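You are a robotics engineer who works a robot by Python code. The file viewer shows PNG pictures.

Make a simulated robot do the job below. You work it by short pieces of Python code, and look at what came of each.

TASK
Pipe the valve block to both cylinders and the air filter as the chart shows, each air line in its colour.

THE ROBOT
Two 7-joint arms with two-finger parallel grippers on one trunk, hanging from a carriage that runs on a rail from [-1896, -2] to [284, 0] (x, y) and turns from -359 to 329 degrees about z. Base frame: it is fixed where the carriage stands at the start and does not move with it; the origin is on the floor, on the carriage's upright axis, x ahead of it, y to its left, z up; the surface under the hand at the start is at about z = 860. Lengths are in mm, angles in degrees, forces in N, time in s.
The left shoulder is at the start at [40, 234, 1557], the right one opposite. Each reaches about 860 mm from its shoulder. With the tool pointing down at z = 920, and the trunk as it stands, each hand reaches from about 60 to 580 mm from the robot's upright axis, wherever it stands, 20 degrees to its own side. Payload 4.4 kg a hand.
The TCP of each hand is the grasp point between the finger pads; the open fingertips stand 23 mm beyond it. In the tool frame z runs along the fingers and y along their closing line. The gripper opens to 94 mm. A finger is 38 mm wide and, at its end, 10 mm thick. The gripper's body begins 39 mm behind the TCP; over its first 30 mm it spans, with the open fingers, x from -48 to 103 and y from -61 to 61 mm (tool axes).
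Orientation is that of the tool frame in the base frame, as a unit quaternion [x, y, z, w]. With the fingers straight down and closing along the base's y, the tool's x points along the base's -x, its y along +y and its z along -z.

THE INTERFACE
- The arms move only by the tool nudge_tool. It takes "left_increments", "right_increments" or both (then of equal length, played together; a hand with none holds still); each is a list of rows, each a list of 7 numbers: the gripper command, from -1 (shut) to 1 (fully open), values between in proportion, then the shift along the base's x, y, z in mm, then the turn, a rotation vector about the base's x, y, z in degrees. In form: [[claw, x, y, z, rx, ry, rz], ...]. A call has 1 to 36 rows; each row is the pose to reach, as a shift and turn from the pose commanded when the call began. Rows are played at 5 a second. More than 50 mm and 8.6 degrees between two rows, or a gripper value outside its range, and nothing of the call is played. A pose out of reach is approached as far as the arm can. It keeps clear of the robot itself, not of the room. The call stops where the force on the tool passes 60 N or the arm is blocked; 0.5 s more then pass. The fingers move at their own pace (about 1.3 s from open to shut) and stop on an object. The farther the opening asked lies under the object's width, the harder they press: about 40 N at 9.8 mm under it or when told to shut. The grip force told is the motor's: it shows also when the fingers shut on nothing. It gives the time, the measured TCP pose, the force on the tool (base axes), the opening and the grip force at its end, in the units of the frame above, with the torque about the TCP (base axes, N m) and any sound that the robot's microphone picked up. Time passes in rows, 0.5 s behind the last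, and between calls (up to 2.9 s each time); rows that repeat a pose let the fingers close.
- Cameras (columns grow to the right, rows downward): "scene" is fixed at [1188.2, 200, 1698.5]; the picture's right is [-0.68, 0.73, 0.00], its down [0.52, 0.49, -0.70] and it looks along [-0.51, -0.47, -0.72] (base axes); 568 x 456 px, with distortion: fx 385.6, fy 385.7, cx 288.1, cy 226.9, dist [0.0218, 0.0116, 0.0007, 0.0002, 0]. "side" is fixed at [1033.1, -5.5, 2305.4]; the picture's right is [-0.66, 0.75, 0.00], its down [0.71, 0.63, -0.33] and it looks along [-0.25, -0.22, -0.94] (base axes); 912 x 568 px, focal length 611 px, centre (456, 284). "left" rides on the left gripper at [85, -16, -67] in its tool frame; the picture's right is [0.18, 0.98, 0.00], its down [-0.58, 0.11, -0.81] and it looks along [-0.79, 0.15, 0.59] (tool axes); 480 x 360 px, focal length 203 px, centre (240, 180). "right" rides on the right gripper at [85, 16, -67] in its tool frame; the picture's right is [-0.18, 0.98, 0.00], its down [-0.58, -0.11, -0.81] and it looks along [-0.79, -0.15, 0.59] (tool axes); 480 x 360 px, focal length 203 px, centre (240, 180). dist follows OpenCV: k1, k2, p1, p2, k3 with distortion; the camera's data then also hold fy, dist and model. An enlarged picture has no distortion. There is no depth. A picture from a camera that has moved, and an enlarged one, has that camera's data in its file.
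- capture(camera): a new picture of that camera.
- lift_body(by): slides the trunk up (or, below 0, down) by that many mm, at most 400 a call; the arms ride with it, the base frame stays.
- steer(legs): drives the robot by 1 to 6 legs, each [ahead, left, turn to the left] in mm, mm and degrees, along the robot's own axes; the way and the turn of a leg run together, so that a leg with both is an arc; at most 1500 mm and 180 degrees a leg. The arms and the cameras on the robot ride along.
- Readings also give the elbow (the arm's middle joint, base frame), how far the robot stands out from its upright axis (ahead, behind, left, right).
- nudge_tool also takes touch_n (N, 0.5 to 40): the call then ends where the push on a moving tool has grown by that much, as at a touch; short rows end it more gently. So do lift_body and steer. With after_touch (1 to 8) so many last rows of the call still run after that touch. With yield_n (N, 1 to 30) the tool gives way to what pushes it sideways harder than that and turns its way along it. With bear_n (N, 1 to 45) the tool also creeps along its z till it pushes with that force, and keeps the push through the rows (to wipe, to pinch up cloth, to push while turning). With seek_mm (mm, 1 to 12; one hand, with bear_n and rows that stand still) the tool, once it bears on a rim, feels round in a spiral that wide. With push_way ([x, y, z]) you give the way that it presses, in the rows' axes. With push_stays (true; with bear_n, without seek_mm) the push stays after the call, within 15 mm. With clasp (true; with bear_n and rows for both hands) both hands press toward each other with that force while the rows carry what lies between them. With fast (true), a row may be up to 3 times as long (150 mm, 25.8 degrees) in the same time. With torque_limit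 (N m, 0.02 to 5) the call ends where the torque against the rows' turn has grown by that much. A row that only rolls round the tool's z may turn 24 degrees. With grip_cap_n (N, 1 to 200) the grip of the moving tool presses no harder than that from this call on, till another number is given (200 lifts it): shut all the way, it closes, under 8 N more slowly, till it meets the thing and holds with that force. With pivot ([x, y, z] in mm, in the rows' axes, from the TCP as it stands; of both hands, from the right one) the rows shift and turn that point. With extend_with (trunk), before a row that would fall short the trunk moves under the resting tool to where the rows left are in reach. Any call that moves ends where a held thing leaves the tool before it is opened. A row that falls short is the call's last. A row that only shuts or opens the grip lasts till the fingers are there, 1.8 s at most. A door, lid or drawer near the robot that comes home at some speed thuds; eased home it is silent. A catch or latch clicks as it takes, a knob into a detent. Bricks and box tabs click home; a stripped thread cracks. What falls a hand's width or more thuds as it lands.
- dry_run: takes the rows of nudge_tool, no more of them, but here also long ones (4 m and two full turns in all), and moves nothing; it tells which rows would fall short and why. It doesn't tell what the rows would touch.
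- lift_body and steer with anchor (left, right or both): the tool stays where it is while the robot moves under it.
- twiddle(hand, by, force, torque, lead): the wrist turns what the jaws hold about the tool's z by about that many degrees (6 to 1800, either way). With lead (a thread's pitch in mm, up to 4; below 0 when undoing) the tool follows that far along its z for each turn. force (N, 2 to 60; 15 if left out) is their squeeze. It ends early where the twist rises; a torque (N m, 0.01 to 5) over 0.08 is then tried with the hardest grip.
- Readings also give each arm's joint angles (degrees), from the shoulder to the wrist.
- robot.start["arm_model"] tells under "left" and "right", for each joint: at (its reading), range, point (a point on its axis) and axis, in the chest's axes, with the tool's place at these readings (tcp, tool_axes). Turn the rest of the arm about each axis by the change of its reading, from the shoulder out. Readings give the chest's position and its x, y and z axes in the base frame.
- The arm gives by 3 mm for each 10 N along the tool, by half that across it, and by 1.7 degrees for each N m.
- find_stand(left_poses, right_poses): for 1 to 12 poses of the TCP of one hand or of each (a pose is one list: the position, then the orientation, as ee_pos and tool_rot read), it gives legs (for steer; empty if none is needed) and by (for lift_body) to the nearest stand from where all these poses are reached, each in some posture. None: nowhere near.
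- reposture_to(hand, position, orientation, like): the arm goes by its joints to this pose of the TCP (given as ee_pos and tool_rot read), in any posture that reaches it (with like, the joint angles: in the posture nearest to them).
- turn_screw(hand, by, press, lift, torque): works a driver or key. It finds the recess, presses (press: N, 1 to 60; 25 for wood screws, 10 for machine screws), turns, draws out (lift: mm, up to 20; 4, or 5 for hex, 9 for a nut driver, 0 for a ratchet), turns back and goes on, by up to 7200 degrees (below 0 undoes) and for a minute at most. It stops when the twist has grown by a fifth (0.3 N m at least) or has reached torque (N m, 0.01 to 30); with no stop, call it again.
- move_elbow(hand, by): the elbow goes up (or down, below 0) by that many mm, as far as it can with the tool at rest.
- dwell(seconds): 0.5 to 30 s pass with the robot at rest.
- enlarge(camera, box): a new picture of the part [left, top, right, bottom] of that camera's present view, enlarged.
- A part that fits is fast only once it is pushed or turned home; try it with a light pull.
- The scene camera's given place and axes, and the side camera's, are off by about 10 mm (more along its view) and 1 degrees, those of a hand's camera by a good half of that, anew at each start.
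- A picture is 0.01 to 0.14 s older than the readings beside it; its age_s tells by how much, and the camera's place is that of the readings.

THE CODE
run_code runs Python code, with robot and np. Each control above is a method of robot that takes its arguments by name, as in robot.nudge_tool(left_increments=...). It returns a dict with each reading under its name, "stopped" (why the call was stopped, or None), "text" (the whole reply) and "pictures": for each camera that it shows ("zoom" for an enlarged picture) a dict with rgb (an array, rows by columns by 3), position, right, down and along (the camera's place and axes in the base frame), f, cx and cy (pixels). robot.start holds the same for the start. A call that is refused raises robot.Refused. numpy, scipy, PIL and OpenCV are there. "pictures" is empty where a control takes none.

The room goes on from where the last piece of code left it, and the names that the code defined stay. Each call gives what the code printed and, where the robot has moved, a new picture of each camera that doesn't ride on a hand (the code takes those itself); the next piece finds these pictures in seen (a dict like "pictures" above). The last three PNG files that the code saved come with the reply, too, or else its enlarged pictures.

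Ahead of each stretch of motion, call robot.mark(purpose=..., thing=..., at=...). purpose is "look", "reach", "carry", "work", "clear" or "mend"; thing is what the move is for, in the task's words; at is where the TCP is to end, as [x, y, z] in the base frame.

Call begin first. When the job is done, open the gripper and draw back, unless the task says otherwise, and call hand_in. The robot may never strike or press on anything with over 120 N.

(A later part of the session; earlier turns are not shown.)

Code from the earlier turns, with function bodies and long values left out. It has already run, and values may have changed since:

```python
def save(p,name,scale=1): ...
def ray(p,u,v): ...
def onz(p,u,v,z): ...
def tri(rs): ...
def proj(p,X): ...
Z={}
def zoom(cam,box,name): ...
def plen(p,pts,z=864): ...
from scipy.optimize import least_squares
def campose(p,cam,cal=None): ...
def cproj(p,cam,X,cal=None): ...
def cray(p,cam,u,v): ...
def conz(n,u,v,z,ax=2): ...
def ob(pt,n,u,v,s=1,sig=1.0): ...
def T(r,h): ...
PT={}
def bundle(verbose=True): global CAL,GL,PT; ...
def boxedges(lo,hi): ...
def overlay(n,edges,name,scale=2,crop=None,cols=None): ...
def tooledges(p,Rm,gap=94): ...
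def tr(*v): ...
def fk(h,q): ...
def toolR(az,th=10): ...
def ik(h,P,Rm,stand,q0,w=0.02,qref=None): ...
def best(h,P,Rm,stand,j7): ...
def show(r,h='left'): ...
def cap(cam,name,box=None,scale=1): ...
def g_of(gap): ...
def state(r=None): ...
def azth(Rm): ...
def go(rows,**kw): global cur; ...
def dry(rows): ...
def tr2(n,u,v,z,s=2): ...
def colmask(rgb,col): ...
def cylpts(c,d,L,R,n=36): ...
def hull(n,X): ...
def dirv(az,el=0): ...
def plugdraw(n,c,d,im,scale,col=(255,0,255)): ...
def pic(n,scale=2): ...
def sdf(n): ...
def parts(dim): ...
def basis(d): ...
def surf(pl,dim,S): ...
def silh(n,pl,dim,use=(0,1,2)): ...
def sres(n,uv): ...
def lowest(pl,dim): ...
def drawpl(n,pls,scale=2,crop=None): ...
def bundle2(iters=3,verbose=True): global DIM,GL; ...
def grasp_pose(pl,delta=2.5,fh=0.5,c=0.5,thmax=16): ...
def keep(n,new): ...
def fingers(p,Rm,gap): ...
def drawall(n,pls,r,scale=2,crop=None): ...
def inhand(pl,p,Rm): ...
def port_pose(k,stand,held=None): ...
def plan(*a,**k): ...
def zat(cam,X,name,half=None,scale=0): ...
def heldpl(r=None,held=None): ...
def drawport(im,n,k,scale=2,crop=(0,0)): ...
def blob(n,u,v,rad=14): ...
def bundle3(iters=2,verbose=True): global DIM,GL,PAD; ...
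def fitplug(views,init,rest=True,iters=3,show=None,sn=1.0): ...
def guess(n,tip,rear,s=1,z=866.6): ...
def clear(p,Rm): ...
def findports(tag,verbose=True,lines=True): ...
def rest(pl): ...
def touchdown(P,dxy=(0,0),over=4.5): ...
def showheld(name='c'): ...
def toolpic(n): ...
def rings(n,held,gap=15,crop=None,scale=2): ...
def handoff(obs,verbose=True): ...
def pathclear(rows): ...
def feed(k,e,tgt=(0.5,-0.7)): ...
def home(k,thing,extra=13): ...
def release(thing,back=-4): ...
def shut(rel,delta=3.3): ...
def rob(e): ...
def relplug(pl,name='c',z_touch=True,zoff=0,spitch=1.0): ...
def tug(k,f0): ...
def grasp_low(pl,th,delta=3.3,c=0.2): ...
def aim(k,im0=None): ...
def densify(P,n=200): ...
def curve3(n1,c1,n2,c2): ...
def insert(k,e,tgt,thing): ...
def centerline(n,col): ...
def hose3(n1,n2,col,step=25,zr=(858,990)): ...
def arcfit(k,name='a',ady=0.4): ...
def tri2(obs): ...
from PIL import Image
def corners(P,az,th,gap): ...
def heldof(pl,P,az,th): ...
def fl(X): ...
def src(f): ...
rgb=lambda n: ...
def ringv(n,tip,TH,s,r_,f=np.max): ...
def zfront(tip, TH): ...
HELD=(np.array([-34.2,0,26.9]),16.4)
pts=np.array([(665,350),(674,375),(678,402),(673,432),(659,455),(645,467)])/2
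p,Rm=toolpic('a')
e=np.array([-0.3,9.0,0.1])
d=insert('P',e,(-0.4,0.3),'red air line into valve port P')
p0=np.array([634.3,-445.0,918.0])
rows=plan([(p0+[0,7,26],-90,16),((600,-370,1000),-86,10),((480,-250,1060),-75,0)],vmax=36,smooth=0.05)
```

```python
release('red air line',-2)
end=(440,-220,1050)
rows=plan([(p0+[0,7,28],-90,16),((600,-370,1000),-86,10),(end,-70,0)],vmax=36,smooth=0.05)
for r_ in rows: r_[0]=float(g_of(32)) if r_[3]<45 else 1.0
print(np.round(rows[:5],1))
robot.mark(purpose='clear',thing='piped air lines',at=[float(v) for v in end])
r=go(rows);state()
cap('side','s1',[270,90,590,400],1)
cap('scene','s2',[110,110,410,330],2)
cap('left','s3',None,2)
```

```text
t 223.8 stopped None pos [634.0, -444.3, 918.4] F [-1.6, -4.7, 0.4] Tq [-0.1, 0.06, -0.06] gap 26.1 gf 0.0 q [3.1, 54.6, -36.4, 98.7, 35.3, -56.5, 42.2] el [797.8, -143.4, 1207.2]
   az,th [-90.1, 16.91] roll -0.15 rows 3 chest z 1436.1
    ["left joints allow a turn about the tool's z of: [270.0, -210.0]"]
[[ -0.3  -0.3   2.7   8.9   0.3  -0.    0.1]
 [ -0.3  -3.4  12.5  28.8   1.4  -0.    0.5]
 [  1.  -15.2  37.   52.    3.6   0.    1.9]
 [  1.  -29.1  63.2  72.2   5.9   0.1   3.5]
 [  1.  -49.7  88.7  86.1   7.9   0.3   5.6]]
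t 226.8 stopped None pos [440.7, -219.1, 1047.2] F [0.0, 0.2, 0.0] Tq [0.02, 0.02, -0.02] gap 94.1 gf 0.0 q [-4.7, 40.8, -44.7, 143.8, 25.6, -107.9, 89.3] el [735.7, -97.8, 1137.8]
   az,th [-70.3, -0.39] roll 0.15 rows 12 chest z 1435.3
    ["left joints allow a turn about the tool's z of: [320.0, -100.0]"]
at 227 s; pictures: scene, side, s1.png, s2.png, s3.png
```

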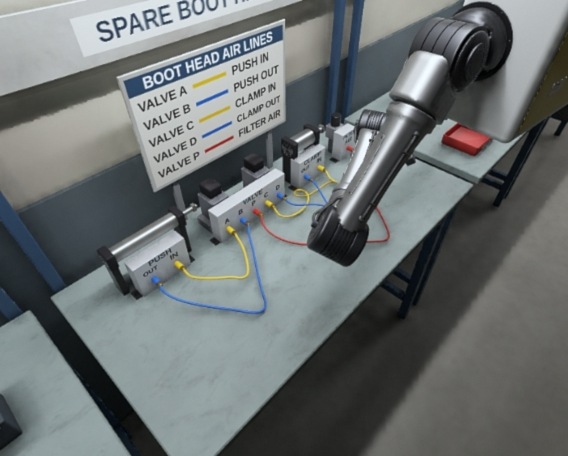

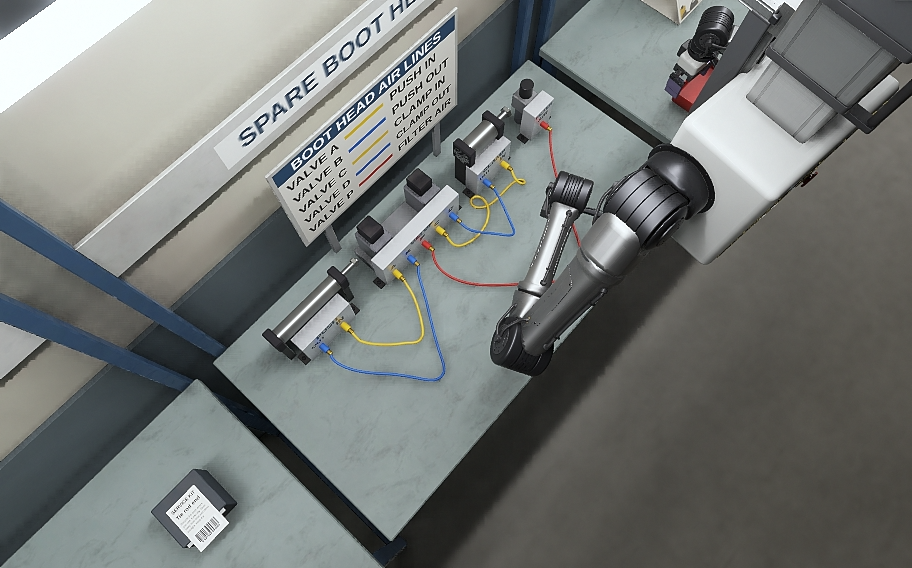

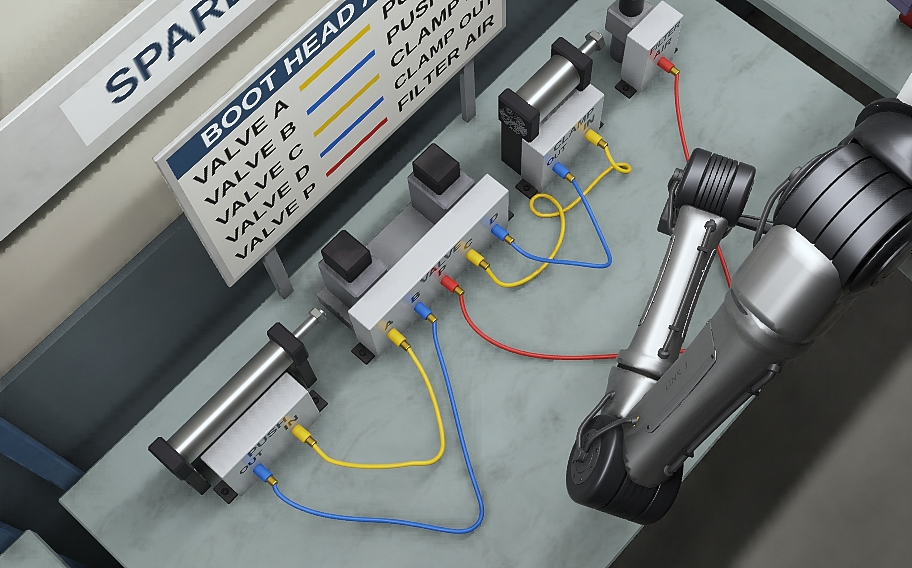

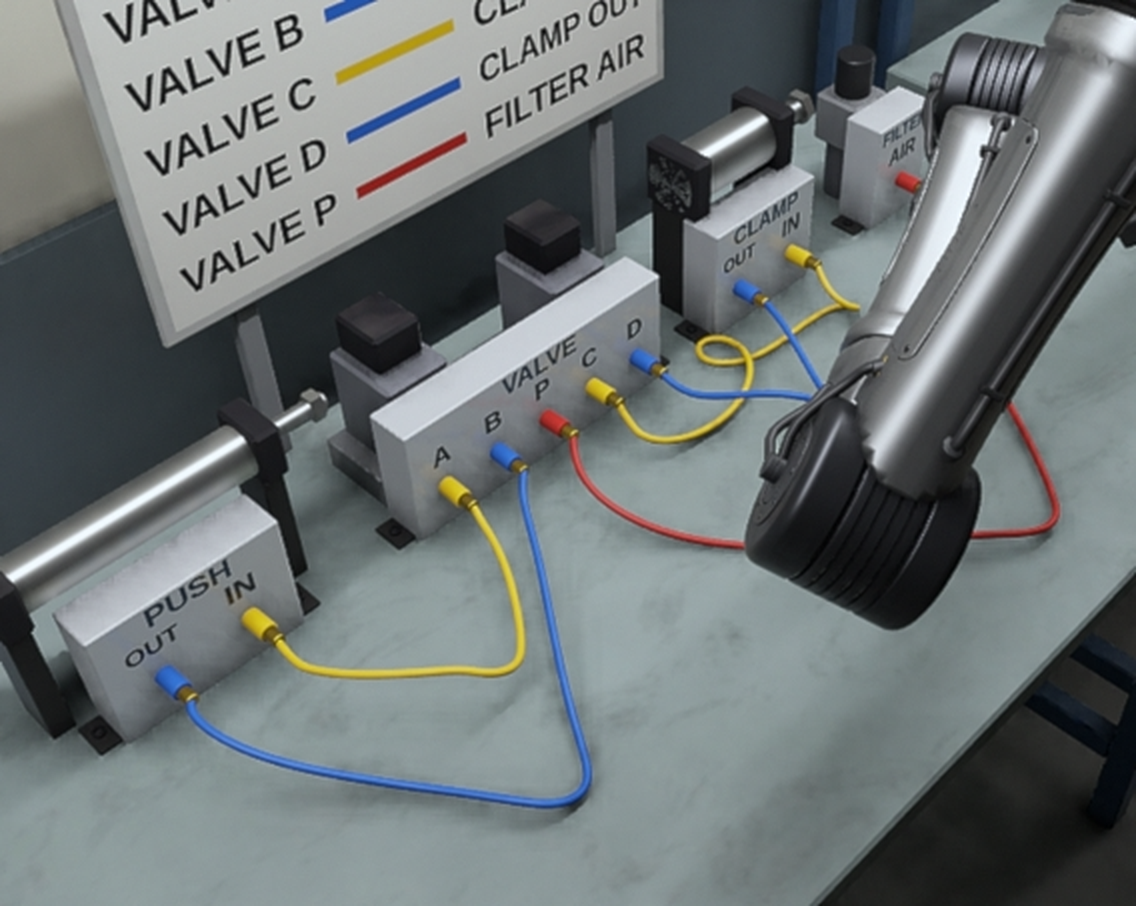

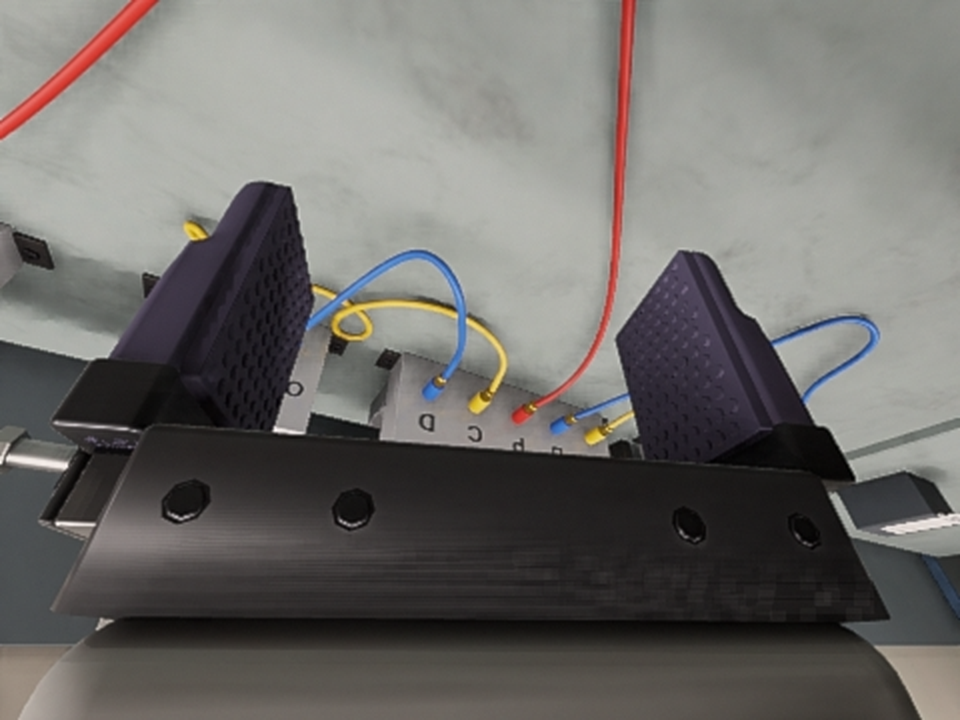

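```python
from PIL import ImageDraw
tiles={'side':[],'scene':[]}
for k in ['PO','PI','A','B','P','C','D','CO','CI','F']:
    for cam,half in (('side',16),('scene',14)):
        X=np.array(PT[k])+[0,14,0]
        zat(cam,X,'v',half,0)
        im=pic('v').copy();dr=ImageDraw.Draw(im)
        ph=np.linspace(0,2*np.pi,28)
        for s_,r_ in ((0.5,7.55),(21.2,7.55)):
            Q=np.array(PT[k])+np.c_[r_*np.cos(ph),np.full_like(ph,s_),r_*np.sin(ph)]
            for x,y in cproj(Z['v'],cam,Q)*2: dr.ellipse([x-4,y-4,x+4,y+4],fill=(255,0,255))
        w,h=im.size;im=im.crop((w//2-h*0.42,h*0.08,w//2+h*0.42,h*0.92)).resize((320,320),Image.LANCZOS)
        ImageDraw.Draw(im).text((5,5),k,fill=(255,255,255))
        tiles[cam].append(np.array(im))
for cam in tiles:
    t=tiles[cam];Image.fromarray(np.vstack([np.hstack(t[:5]),np.hstack(t[5:])])).save('m_'+cam+'.png')
```

```text
at 227 s; pictures: m_side.png, m_scene.png
```

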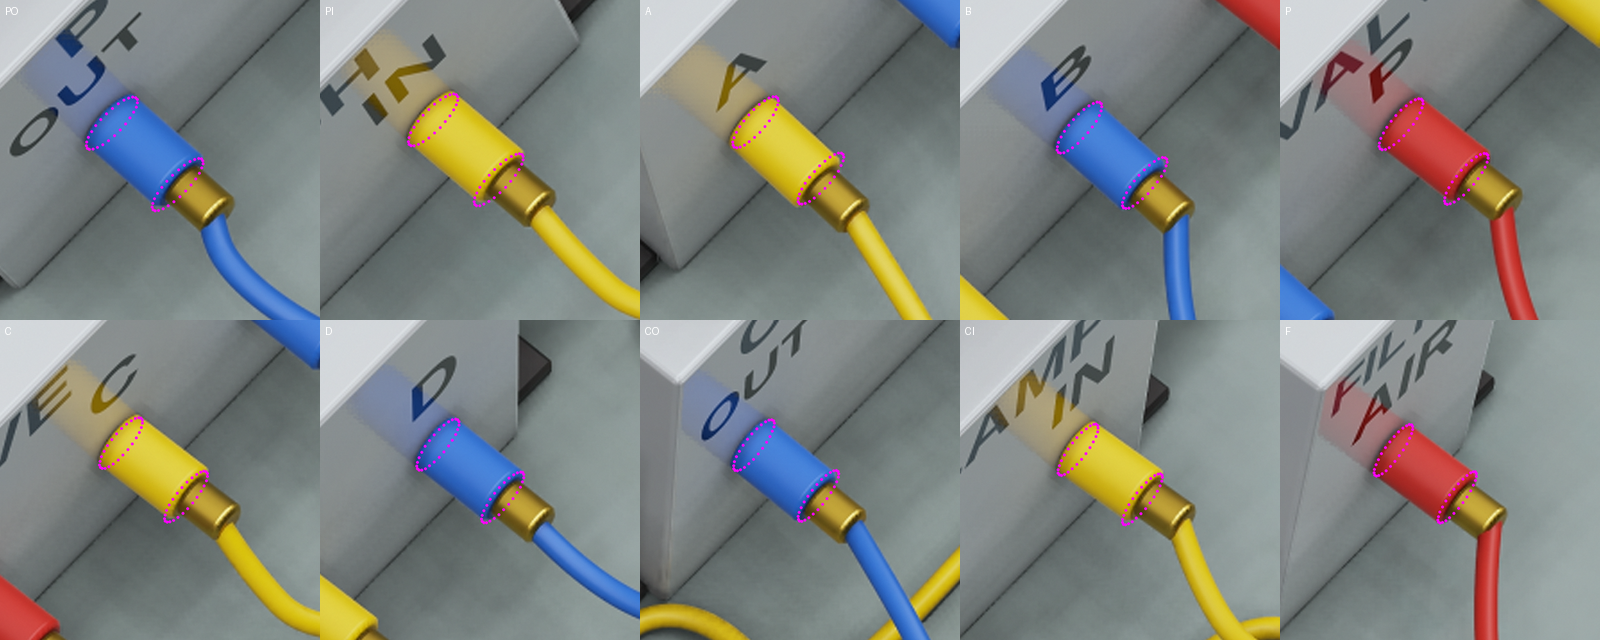

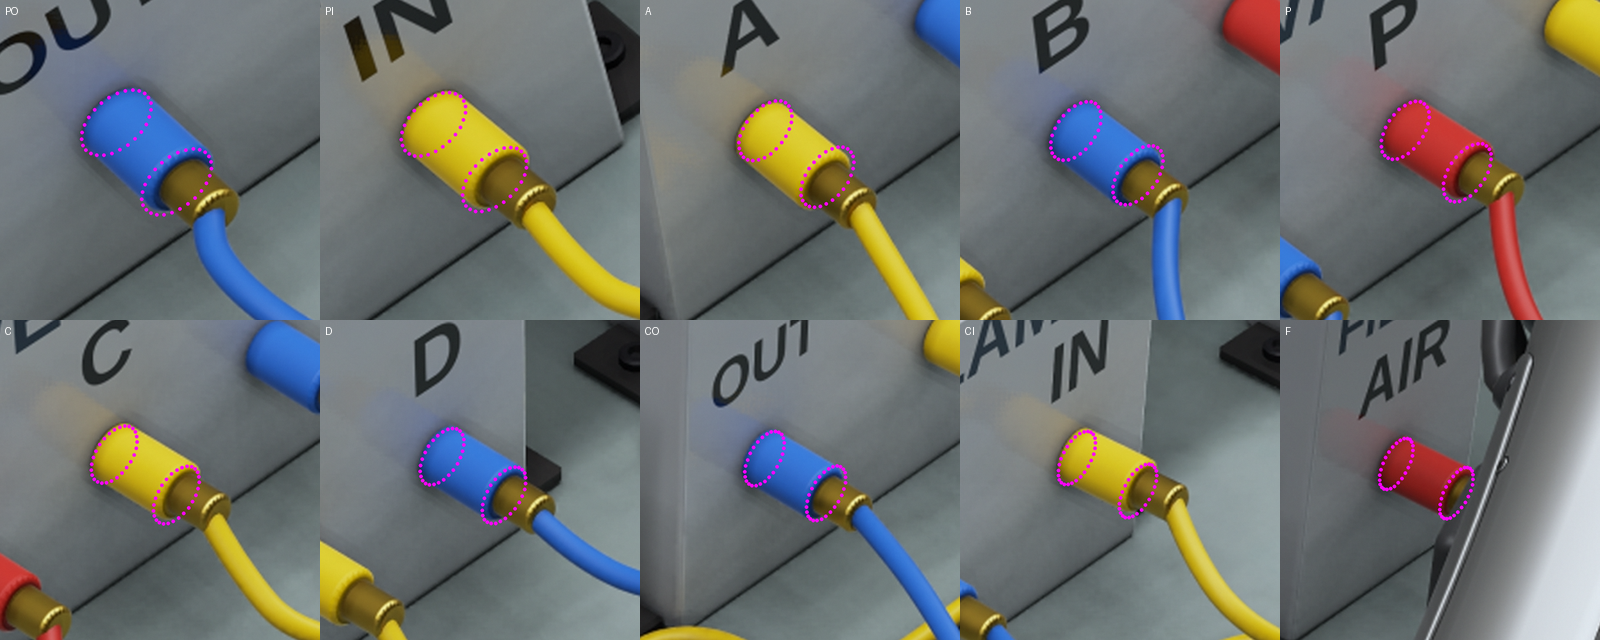

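Request:
hand_in()

```text
Handed in.
```

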